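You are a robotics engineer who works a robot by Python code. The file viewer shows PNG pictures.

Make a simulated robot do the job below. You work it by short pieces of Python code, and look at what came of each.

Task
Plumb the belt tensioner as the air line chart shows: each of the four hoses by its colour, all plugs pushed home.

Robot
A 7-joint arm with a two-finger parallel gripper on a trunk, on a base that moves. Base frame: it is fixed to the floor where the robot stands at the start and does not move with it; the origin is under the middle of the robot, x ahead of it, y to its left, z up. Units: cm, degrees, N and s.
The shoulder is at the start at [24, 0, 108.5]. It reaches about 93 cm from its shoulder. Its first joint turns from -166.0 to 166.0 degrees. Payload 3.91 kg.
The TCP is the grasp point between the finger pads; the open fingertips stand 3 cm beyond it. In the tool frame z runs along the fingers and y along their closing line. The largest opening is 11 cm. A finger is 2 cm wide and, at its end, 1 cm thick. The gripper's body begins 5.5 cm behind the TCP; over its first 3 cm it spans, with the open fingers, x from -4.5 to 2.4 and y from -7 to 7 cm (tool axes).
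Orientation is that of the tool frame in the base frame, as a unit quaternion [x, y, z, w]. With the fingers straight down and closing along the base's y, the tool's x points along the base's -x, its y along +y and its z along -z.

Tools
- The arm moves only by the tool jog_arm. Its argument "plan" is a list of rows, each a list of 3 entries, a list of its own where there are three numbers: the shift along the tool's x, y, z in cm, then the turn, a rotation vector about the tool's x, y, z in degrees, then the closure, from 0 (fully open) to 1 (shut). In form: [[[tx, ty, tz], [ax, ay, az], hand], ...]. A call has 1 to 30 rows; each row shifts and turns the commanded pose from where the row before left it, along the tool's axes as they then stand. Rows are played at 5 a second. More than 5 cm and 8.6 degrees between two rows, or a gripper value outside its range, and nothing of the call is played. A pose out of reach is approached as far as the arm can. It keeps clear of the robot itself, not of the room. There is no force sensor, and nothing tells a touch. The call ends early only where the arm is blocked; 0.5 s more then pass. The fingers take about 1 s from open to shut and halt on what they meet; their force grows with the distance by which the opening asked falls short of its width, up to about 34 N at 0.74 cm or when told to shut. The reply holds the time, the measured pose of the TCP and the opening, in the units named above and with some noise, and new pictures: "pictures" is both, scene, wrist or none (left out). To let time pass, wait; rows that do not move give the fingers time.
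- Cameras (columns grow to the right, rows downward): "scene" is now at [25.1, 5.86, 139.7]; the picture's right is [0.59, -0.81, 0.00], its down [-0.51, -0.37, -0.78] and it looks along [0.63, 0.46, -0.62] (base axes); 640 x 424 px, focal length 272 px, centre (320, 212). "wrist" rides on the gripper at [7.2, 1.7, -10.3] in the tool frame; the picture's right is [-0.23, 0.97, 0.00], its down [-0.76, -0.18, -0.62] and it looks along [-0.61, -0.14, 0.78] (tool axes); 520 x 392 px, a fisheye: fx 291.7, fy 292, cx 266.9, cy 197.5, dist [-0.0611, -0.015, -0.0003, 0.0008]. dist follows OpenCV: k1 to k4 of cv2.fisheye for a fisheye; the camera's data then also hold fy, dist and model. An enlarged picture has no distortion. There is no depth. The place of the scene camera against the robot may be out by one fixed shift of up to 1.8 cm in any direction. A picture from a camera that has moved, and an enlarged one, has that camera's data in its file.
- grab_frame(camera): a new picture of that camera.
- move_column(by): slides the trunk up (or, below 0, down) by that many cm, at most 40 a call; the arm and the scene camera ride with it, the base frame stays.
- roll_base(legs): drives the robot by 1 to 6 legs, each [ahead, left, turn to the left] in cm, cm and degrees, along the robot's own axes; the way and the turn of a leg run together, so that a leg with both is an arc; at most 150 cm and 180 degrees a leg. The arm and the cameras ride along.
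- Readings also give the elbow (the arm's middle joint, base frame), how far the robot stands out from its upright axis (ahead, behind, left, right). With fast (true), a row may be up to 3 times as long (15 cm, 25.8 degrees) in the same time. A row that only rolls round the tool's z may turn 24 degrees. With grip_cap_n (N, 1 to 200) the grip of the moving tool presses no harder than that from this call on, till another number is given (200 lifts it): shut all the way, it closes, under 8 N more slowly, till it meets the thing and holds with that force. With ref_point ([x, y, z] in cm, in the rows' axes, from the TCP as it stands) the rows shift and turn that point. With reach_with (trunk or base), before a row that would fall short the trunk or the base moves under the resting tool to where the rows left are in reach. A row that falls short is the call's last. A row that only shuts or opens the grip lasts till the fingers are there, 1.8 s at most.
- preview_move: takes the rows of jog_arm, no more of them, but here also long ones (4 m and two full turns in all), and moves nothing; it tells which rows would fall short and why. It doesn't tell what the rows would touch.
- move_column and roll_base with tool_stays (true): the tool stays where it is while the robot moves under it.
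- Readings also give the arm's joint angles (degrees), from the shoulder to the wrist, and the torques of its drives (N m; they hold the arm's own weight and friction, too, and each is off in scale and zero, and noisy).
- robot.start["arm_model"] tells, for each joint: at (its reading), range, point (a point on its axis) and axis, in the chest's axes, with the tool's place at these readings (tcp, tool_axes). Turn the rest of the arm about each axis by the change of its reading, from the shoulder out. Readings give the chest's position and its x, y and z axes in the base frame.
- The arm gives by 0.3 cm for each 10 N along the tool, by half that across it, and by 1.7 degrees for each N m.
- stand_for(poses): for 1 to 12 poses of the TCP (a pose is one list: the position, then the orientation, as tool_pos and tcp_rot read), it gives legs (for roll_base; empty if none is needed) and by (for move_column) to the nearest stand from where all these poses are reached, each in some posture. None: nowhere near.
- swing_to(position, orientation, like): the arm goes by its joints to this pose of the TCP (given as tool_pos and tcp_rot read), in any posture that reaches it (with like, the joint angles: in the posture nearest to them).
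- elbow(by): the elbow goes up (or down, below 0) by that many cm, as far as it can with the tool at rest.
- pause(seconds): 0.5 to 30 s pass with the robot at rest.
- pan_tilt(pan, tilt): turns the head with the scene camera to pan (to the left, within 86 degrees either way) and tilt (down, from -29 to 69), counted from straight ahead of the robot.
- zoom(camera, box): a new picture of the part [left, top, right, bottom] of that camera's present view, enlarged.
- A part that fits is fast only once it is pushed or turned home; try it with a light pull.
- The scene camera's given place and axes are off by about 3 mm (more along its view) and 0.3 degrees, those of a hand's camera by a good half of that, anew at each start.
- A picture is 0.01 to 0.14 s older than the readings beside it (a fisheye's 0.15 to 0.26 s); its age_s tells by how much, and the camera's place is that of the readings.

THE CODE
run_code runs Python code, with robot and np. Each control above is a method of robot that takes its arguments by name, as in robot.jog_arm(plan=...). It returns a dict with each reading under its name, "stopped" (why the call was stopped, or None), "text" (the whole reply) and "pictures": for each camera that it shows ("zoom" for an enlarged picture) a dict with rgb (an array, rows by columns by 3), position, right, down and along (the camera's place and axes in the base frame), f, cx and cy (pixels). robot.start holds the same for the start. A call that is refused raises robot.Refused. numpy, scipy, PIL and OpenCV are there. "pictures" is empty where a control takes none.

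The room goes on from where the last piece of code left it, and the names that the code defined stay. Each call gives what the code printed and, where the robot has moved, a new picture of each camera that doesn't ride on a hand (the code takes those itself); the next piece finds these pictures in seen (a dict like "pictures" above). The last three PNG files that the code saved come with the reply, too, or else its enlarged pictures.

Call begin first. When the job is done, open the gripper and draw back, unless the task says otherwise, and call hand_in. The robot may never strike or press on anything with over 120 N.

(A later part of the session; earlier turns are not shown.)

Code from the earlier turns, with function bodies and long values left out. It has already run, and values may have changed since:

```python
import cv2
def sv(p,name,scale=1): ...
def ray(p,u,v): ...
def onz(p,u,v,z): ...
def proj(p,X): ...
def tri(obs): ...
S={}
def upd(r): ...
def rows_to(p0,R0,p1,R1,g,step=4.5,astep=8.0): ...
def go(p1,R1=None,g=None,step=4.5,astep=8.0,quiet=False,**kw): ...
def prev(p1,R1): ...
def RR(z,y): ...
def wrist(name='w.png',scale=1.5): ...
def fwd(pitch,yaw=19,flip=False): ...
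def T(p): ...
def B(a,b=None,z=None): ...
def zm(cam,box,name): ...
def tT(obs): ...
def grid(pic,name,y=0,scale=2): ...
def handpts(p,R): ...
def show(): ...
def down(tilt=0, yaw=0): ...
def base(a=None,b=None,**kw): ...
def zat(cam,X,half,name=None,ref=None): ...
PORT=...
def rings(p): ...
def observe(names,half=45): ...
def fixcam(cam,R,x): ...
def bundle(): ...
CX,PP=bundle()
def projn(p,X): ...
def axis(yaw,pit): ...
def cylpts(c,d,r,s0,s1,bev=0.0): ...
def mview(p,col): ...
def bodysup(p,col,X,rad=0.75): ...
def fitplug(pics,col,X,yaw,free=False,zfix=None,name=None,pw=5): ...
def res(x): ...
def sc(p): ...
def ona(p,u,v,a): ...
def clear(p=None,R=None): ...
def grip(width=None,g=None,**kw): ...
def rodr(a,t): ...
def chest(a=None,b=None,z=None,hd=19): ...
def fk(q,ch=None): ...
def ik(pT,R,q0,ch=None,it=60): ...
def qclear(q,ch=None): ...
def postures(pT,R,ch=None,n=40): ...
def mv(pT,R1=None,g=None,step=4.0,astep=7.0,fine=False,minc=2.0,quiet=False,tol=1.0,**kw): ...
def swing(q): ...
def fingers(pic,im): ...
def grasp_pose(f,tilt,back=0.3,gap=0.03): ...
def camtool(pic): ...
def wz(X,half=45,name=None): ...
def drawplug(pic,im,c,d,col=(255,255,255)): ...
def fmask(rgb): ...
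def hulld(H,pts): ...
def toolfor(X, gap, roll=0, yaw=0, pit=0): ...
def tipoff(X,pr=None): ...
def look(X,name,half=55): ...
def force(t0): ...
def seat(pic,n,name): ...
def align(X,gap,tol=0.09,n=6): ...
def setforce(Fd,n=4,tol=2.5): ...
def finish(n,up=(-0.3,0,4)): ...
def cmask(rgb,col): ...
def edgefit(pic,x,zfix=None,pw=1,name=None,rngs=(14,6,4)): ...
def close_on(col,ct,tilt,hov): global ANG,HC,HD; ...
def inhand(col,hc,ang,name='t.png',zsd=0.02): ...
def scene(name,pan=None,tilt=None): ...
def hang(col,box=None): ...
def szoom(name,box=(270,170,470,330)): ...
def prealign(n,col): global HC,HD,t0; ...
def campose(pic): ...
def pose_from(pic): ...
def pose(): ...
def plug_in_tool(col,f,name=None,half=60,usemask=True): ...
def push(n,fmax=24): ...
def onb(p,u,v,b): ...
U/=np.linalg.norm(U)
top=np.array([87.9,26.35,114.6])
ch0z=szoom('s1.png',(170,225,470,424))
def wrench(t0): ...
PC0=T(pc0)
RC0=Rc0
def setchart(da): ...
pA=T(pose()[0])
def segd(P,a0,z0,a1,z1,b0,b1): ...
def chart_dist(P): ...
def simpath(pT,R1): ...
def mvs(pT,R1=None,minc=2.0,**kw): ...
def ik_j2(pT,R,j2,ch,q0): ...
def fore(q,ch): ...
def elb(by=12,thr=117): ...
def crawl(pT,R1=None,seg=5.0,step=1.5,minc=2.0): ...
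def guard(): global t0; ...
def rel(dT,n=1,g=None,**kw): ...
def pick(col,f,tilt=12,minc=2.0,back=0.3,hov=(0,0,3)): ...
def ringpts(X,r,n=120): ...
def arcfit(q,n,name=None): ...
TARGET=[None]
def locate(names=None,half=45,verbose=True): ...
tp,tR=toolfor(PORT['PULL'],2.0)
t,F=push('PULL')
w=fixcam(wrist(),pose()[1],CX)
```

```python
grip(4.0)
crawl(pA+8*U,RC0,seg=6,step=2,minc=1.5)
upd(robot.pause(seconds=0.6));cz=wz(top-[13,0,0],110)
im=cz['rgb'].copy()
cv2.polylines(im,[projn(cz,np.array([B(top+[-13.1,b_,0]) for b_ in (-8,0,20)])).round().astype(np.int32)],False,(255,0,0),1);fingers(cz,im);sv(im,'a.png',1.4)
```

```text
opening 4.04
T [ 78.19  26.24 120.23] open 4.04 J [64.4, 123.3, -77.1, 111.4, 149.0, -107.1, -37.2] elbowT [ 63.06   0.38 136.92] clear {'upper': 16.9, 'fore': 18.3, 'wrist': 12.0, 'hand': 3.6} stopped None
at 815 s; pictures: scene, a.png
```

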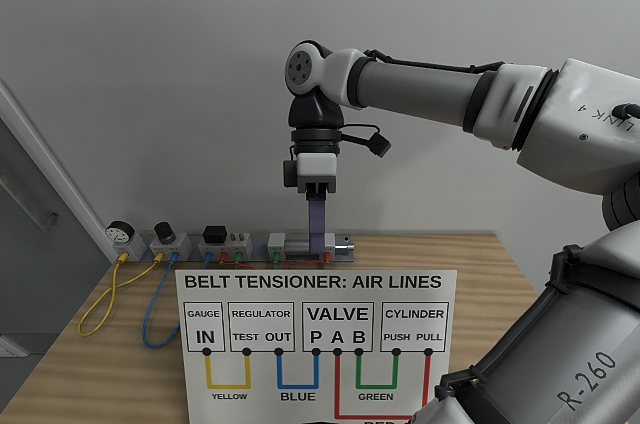

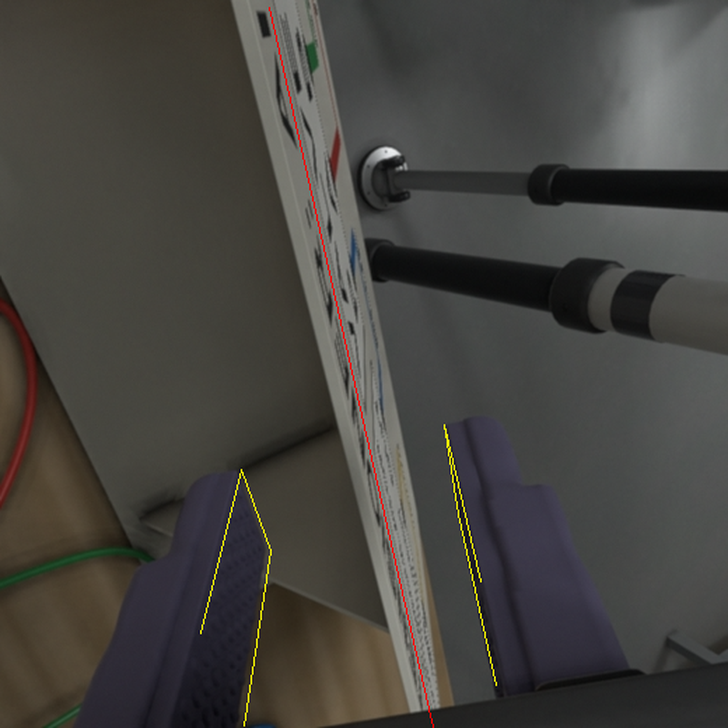

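```python
setchart(-100)
g2_=PC0+[-12.6,0,0]
mv(g2_+3*U,RC0,step=1.5,quiet=True);elb();mv(g2_,RC0,step=1.0);upd(robot.pause(seconds=0.6));tq0=list(S['joint torques'])
grip(1.2);grip(g=1.0);pc1,Rc1=pose();print(T(pc1),wrench(tq0))
for da in(3,6):
    mv(T(pc1)+[da,0,0.03],Rc1,step=0.6,quiet=True);upd(robot.pause(seconds=0.6));print(T(pose()[0])-T(pc1),wrench(tq0),S['joint angles'])
w=wrist();szoom('s1.png',(130,210,490,424))
```

```text
T [ 74.63  26.55 113.2 ] open 4.04 J [66.3, 115.1, -78.4, 123.6, 142.5, -100.9, -30.1] elbowT [ 63.1   -2.67 132.56] clear {'upper': 53.6, 'fore': 73.3, 'wrist': 87.7, 'hand': 83.9} stopped None
opening 1.24
opening 0.28
[ 74.84  26.42 113.09] (array([ 0.06, -0.2 , -1.48]), array([0.01, 0.15, 0.01]))
[ 2.83 -0.14  0.18] (array([-1.54,  0.56,  1.01]), array([-0.21, -0.56,  0.11])) [62.0, 110.7, -78.9, 118.0, 139.2, -105.3, -28.9]
[5.92 0.05 0.22] (array([ 0.01,  1.3 , -3.23]), array([-0.35, -0.97,  0.11])) [58.2, 110.2, -81.2, 112.0, 137.3, -107.0, -31.0]
at 826 s; pictures: scene, w.png, s1.png
```

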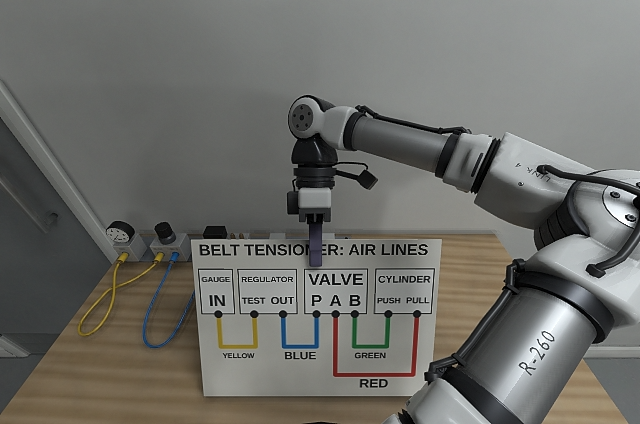

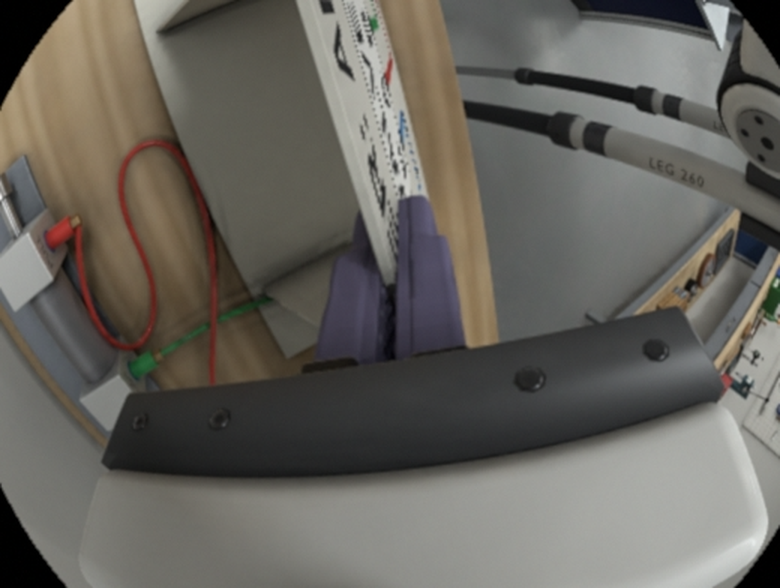

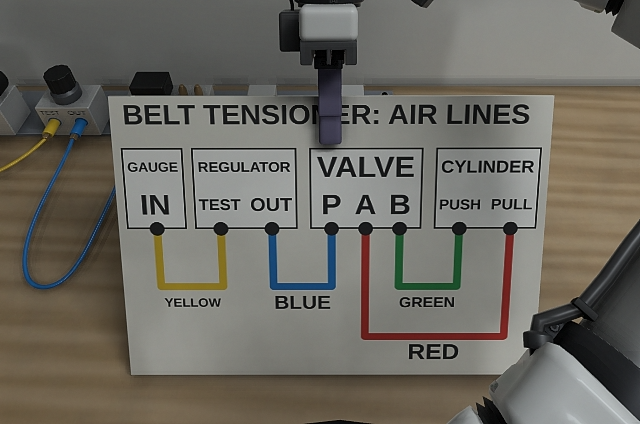

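```python
ims=[]
for da in(8.5,10.6):
    elb(6,112)
    mv(T(pc1)+[da,0,0.03],Rc1,step=0.6,quiet=True);upd(robot.pause(seconds=0.6));print(T(pose()[0])-PC0,wrench(tq0),S['joint angles'])
    ims.append(robot.zoom(camera='wrist',box=[0,60,240,300])['pictures']['zoom']['rgb'])
sv(np.hstack(ims),'a.png');w=wrist()
```

```text
[-3.92  0.17  0.04] (array([-1.5 ,  0.41, -4.26]), array([-0.22, -1.31,  0.  ])) [55.4, 112.5, -84.8, 106.6, 137.2, -106.8, -35.2]
[-2.07  0.05 -0.11] (array([  1.25,   1.72, -10.11]), array([-0.52, -1.45,  0.17])) [53.1, 111.7, -85.8, 102.5, 136.1, -108.4, -36.2]
at 830 s; pictures: scene, a.png, w.png
```

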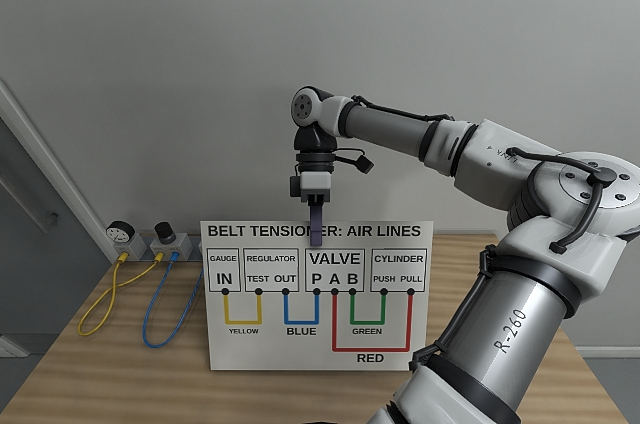

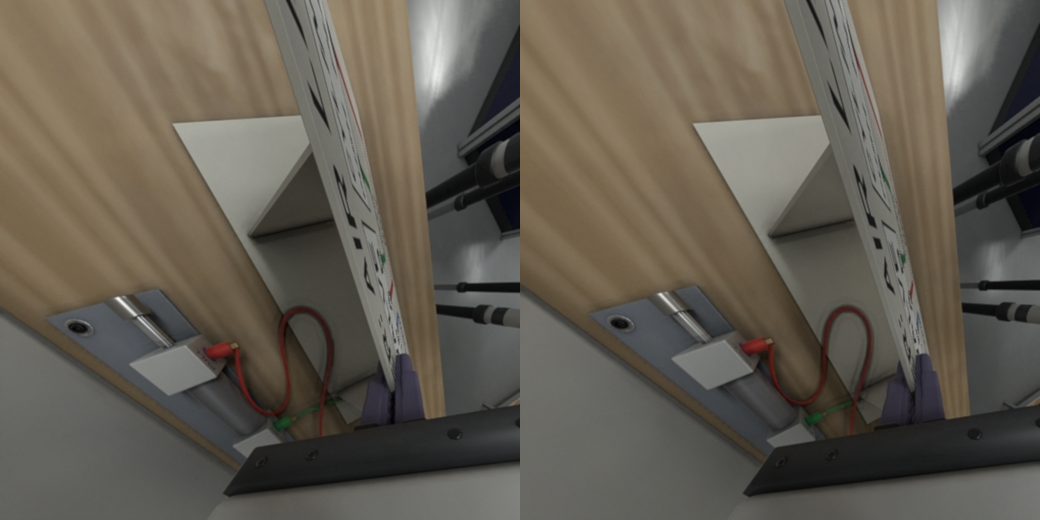

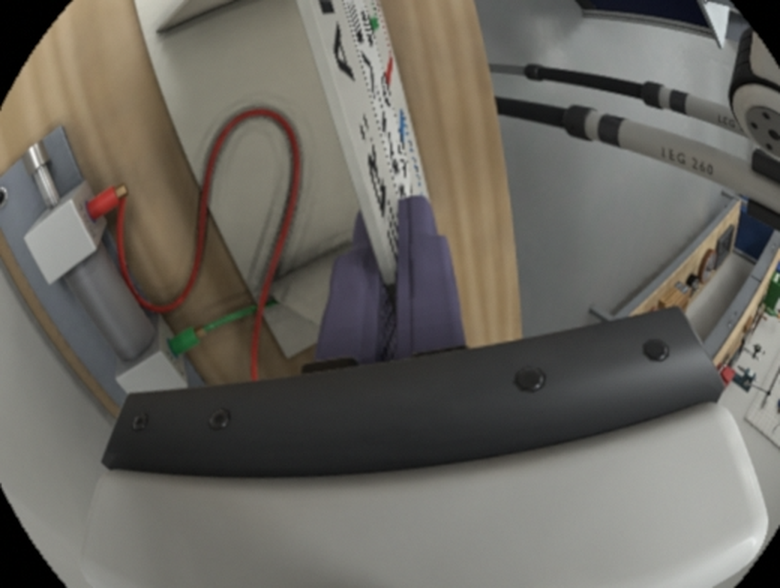

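```python
grip(1.0);grip(4.0);pB=T(pose()[0]);setchart(-2)
elb(8,119)
mv(pB+4*U,RC0,step=1.5,minc=-9,quiet=True);elb(8,119)
mv(pB+8*U,RC0,step=1.5,minc=-9)
crawl([88,24,128],down(0,45),seg=8,step=3)
upd(robot.pause(seconds=2))
ch2=scene('s1.png',0,35);ch2z=szoom('s2.png',(170,225,470,424))
```

```text
opening 1.0
opening 3.98
T [ 89.32  26.46 119.77] open 3.98 J [47.9, 118.0, -86.3, 89.0, 139.6, -114.7, -41.8] elbowT [ 71.41   4.2  133.67] clear {'upper': 17.9, 'fore': 16.3, 'wrist': 11.7, 'hand': 3.2} stopped None
T [ 88.02  24.12 128.07] open 3.98 J [63.1, 120.5, -63.7, 99.8, 126.4, -106.7, 4.4] elbowT [ 63.74   0.17 136.18] clear {'upper': 24.8, 'fore': 24.8, 'wrist': 19.1, 'hand': 10.5} stopped None
at 843 s; pictures: scene, s1.png, s2.png
```

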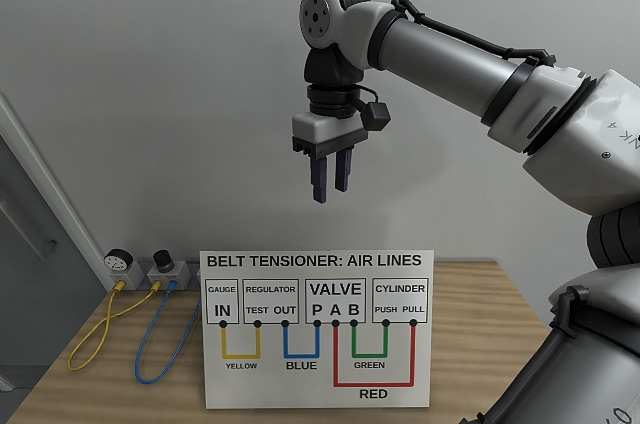

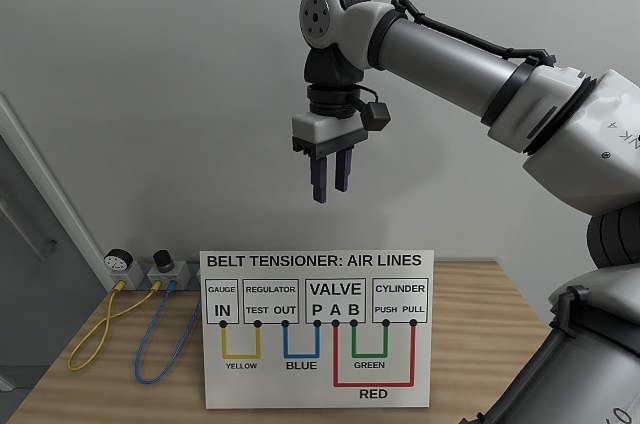

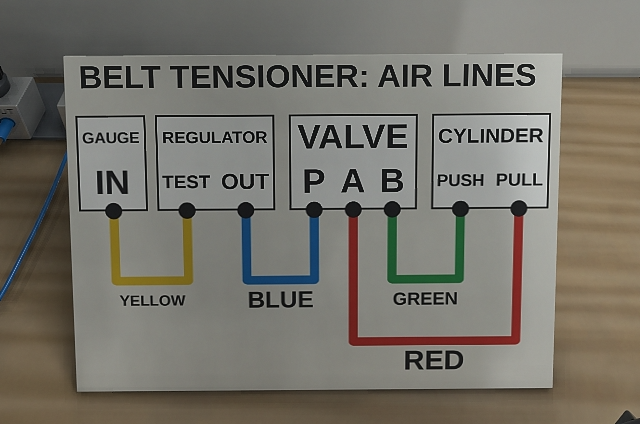

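```python
for nm,pic,L in(('before',ch0z,[(89,362),(549,362)]),('after',ch2z,[(77,391),(552,387)])):
    print(nm,[T(onz(pic,u,v,88.2)) for u,v in L])
crawl([98,36,122],down(-10,88),seg=8,step=3);grip(g=0)
upd(robot.pause(seconds=1))
ims=[]
for n in('PULL','PUSH','B','A'):
    pic=wz(np.array(PORT[n])-[1.2,0,0],30);im=np.clip(pic['rgb']*1.3,0,255).astype(np.uint8);cv2.putText(im,n,(10,30),0,1,(255,255,0),2);ims.append(im)
sv(np.vstack([np.hstack(ims[:2]),np.hstack(ims[2:])]),'a.png');w=wrist()
```

```text
before [array([72.72, 47.74, 88.2 ]), array([72.72,  5.34, 88.2 ])]
after [array([70.86, 47.54, 88.2 ]), array([71.03,  5.14, 88.2 ])]
T [ 97.95  35.91 122.09] open 3.98 J [32.2, 123.7, -87.1, 83.1, 117.5, -104.1, -35.7] elbowT [ 74.33  12.66 136.82] clear {'upper': 18.6, 'fore': 19.7, 'wrist': 16.7, 'hand': 12.0} stopped None
opening 10.99
at 850 s; pictures: scene, a.png, w.png
```

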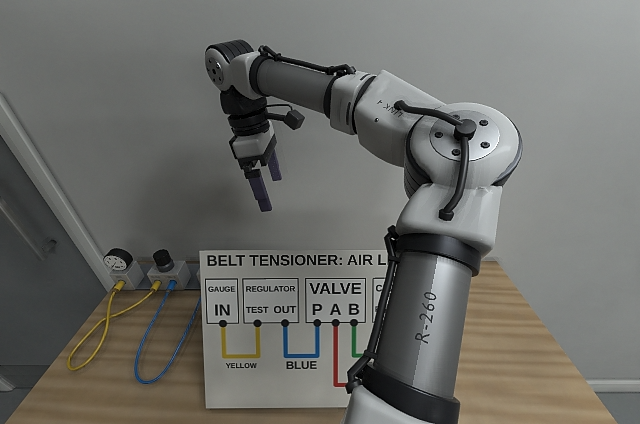

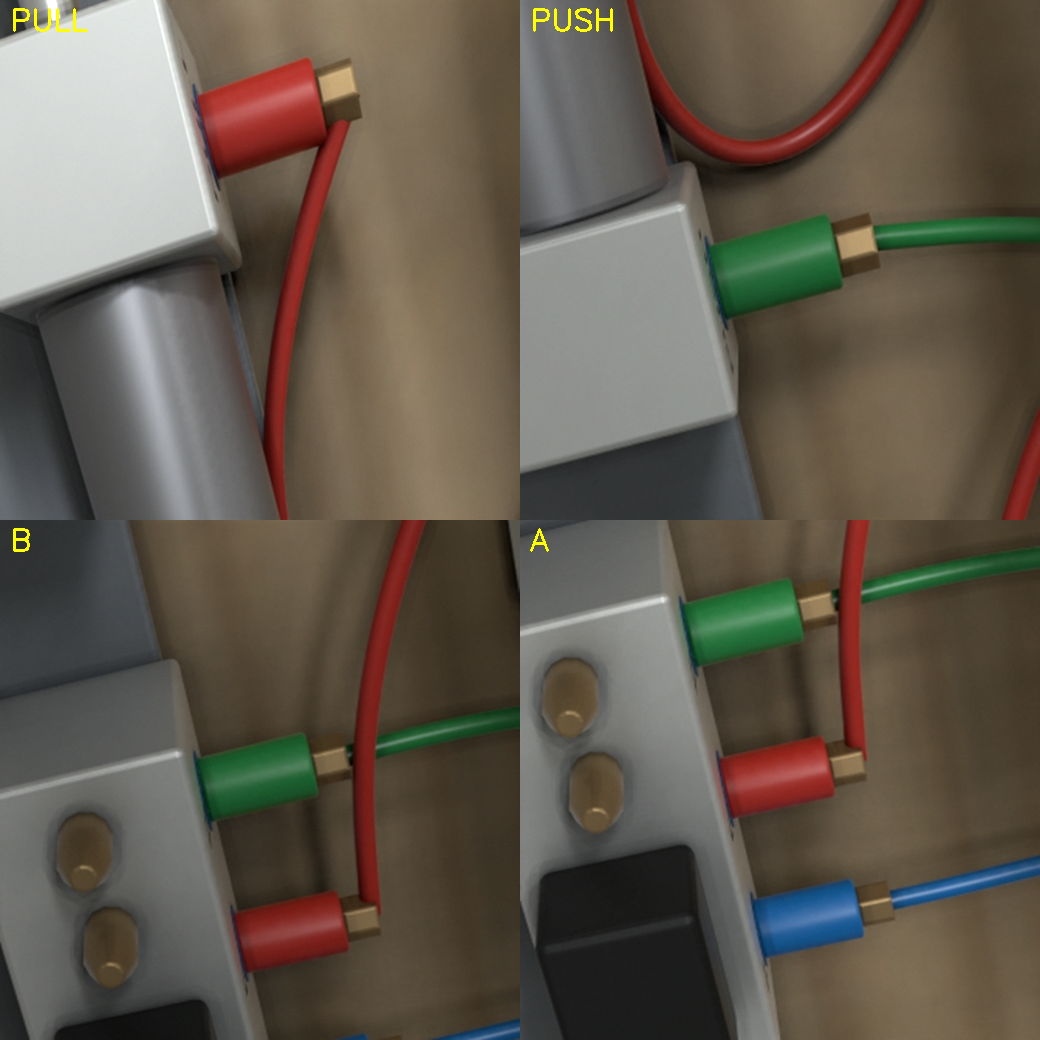

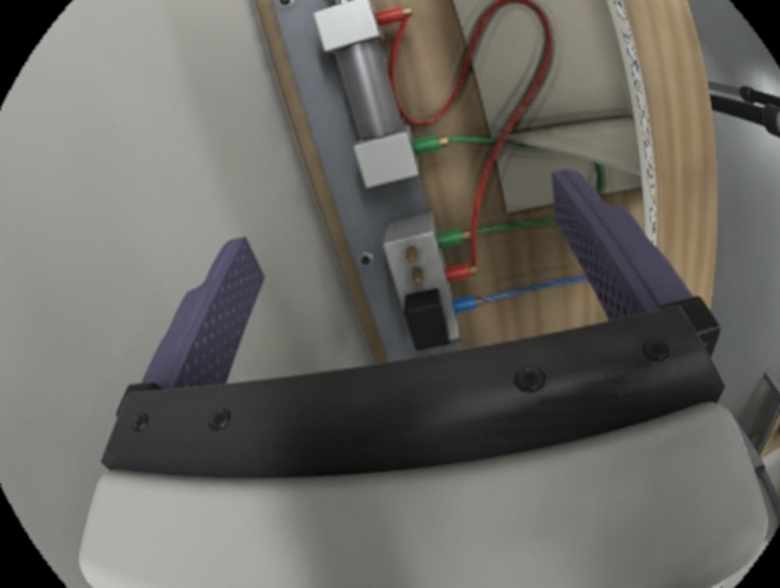

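```python
crawl([96.5,36,123],down(-10,88),seg=8,step=3)
base(22,60)
upd(robot.pause(seconds=1))
ims=[]
for n in('P','OUT','TEST','IN'):
    pic=wz(np.array(PORT[n])-[1.2,0,0],30);im=np.clip(pic['rgb']*1.3,0,255).astype(np.uint8);cv2.putText(im,n,(10,30),0,1,(255,255,0),2);ims.append(im)
sv(np.vstack([np.hstack(ims[:2]),np.hstack(ims[2:])]),'a.png');w=wrist()
crawl([88,70,130],down(0,45),seg=8,step=3)
base(-8,66)
upd(robot.pause(seconds=3))
scene('s1.png',-12,35);print(S['opening'])
```

```text
T [ 96.58  36.22 122.91] open 10.99 J [33.1, 122.3, -83.4, 84.8, 116.9, -106.7, -33.4] elbowT [ 74.68  11.97 135.79] clear {'upper': 17.7, 'fore': 19.1, 'wrist': 16.7, 'hand': 11.2} stopped None
base [22.44 59.38  0.  ] 18.7
T [ 95.44  69.99 122.96] open 10.99 J [33.1, 122.3, -83.4, 84.8, 116.9, -106.7, -33.4] elbowT [ 73.67  45.88 136.17] clear {'upper': 18.6, 'fore': 19.9, 'wrist': 27.2, 'hand': 23.4} stopped None
T [ 87.95  70.36 129.85] open 10.99 J [42.3, 121.5, -65.1, 92.8, 124.9, -109.1, 18.5] elbowT [ 70.36  41.57 136.44] clear {'upper': 20.7, 'fore': 22.2, 'wrist': 29.6, 'hand': 24.7} stopped None
base [-8.06 66.28  0.  ] 18.3
T [ 57.69  76.42 129.89] open 10.99 J [42.2, 121.5, -65.1, 92.7, 124.9, -109.3, 18.4] elbowT [ 39.88  48.   136.36] clear {'upper': 44.7, 'fore': 44.6, 'wrist': 43.3, 'hand': 39.5} stopped None
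10.99
at 865 s; pictures: scene, a.png, w.png, s1.png
```

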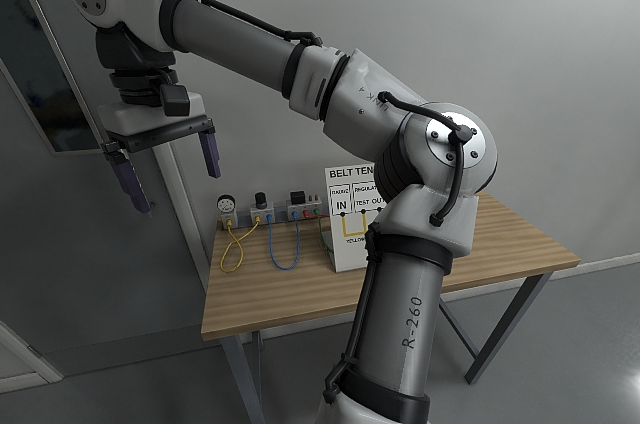

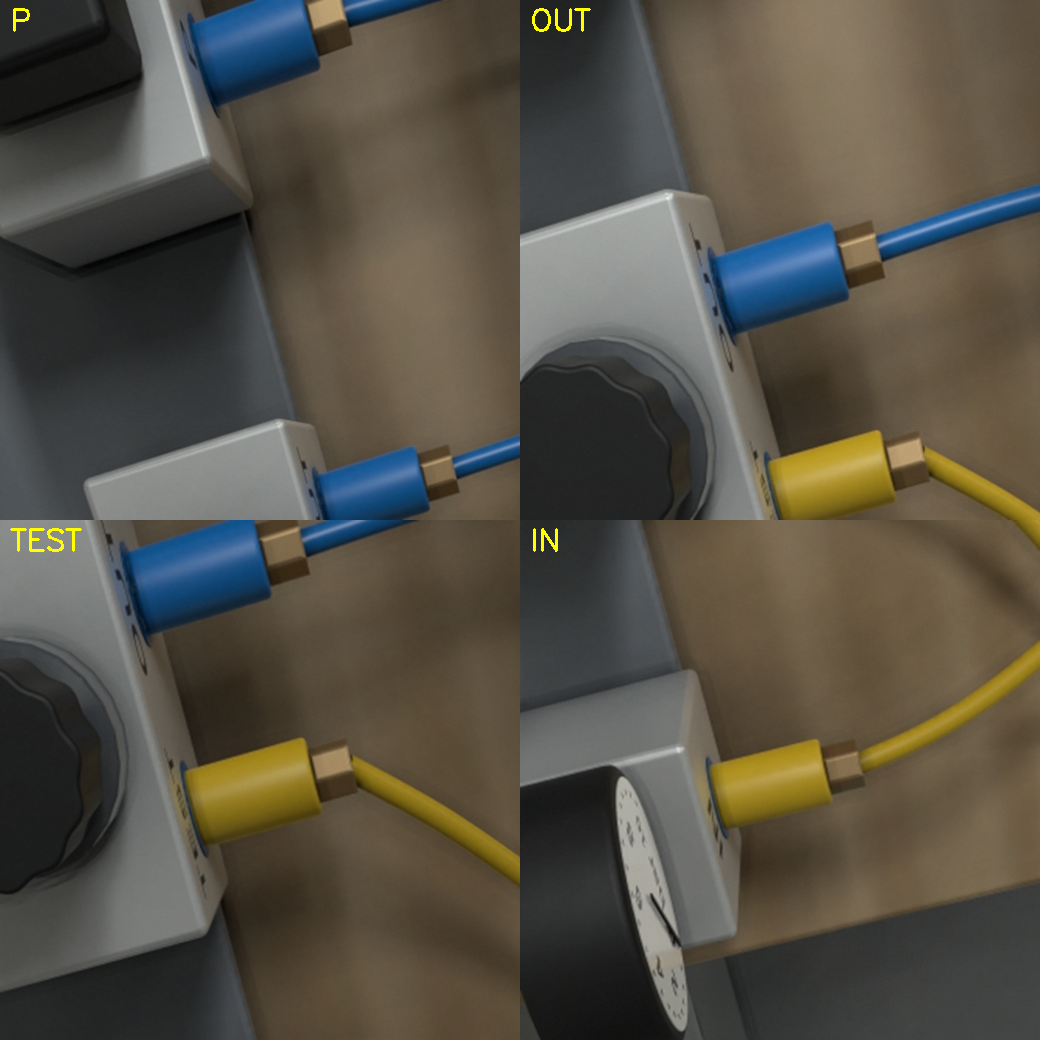

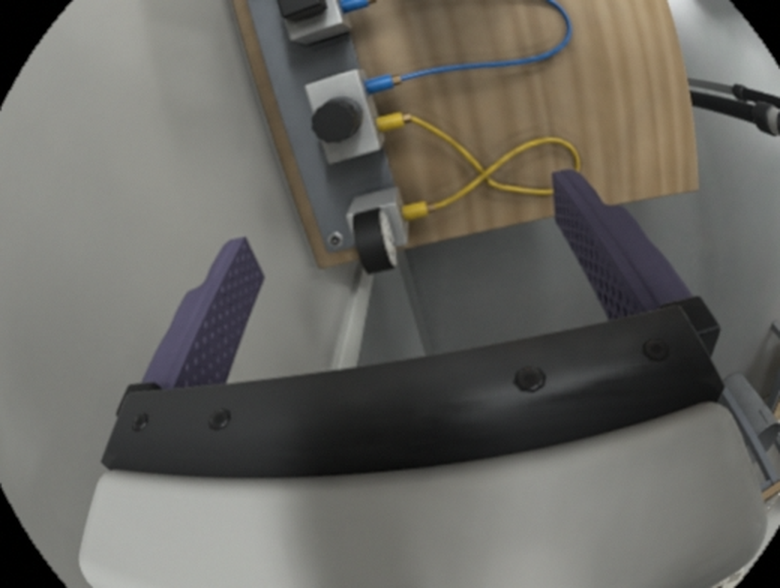

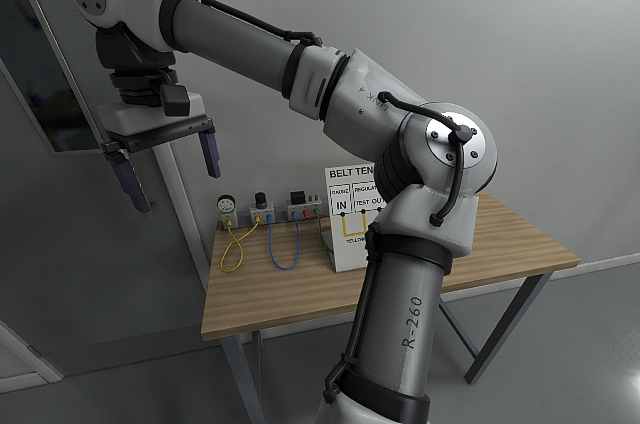

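Request:
hand_in()

```text
Handed in.
```

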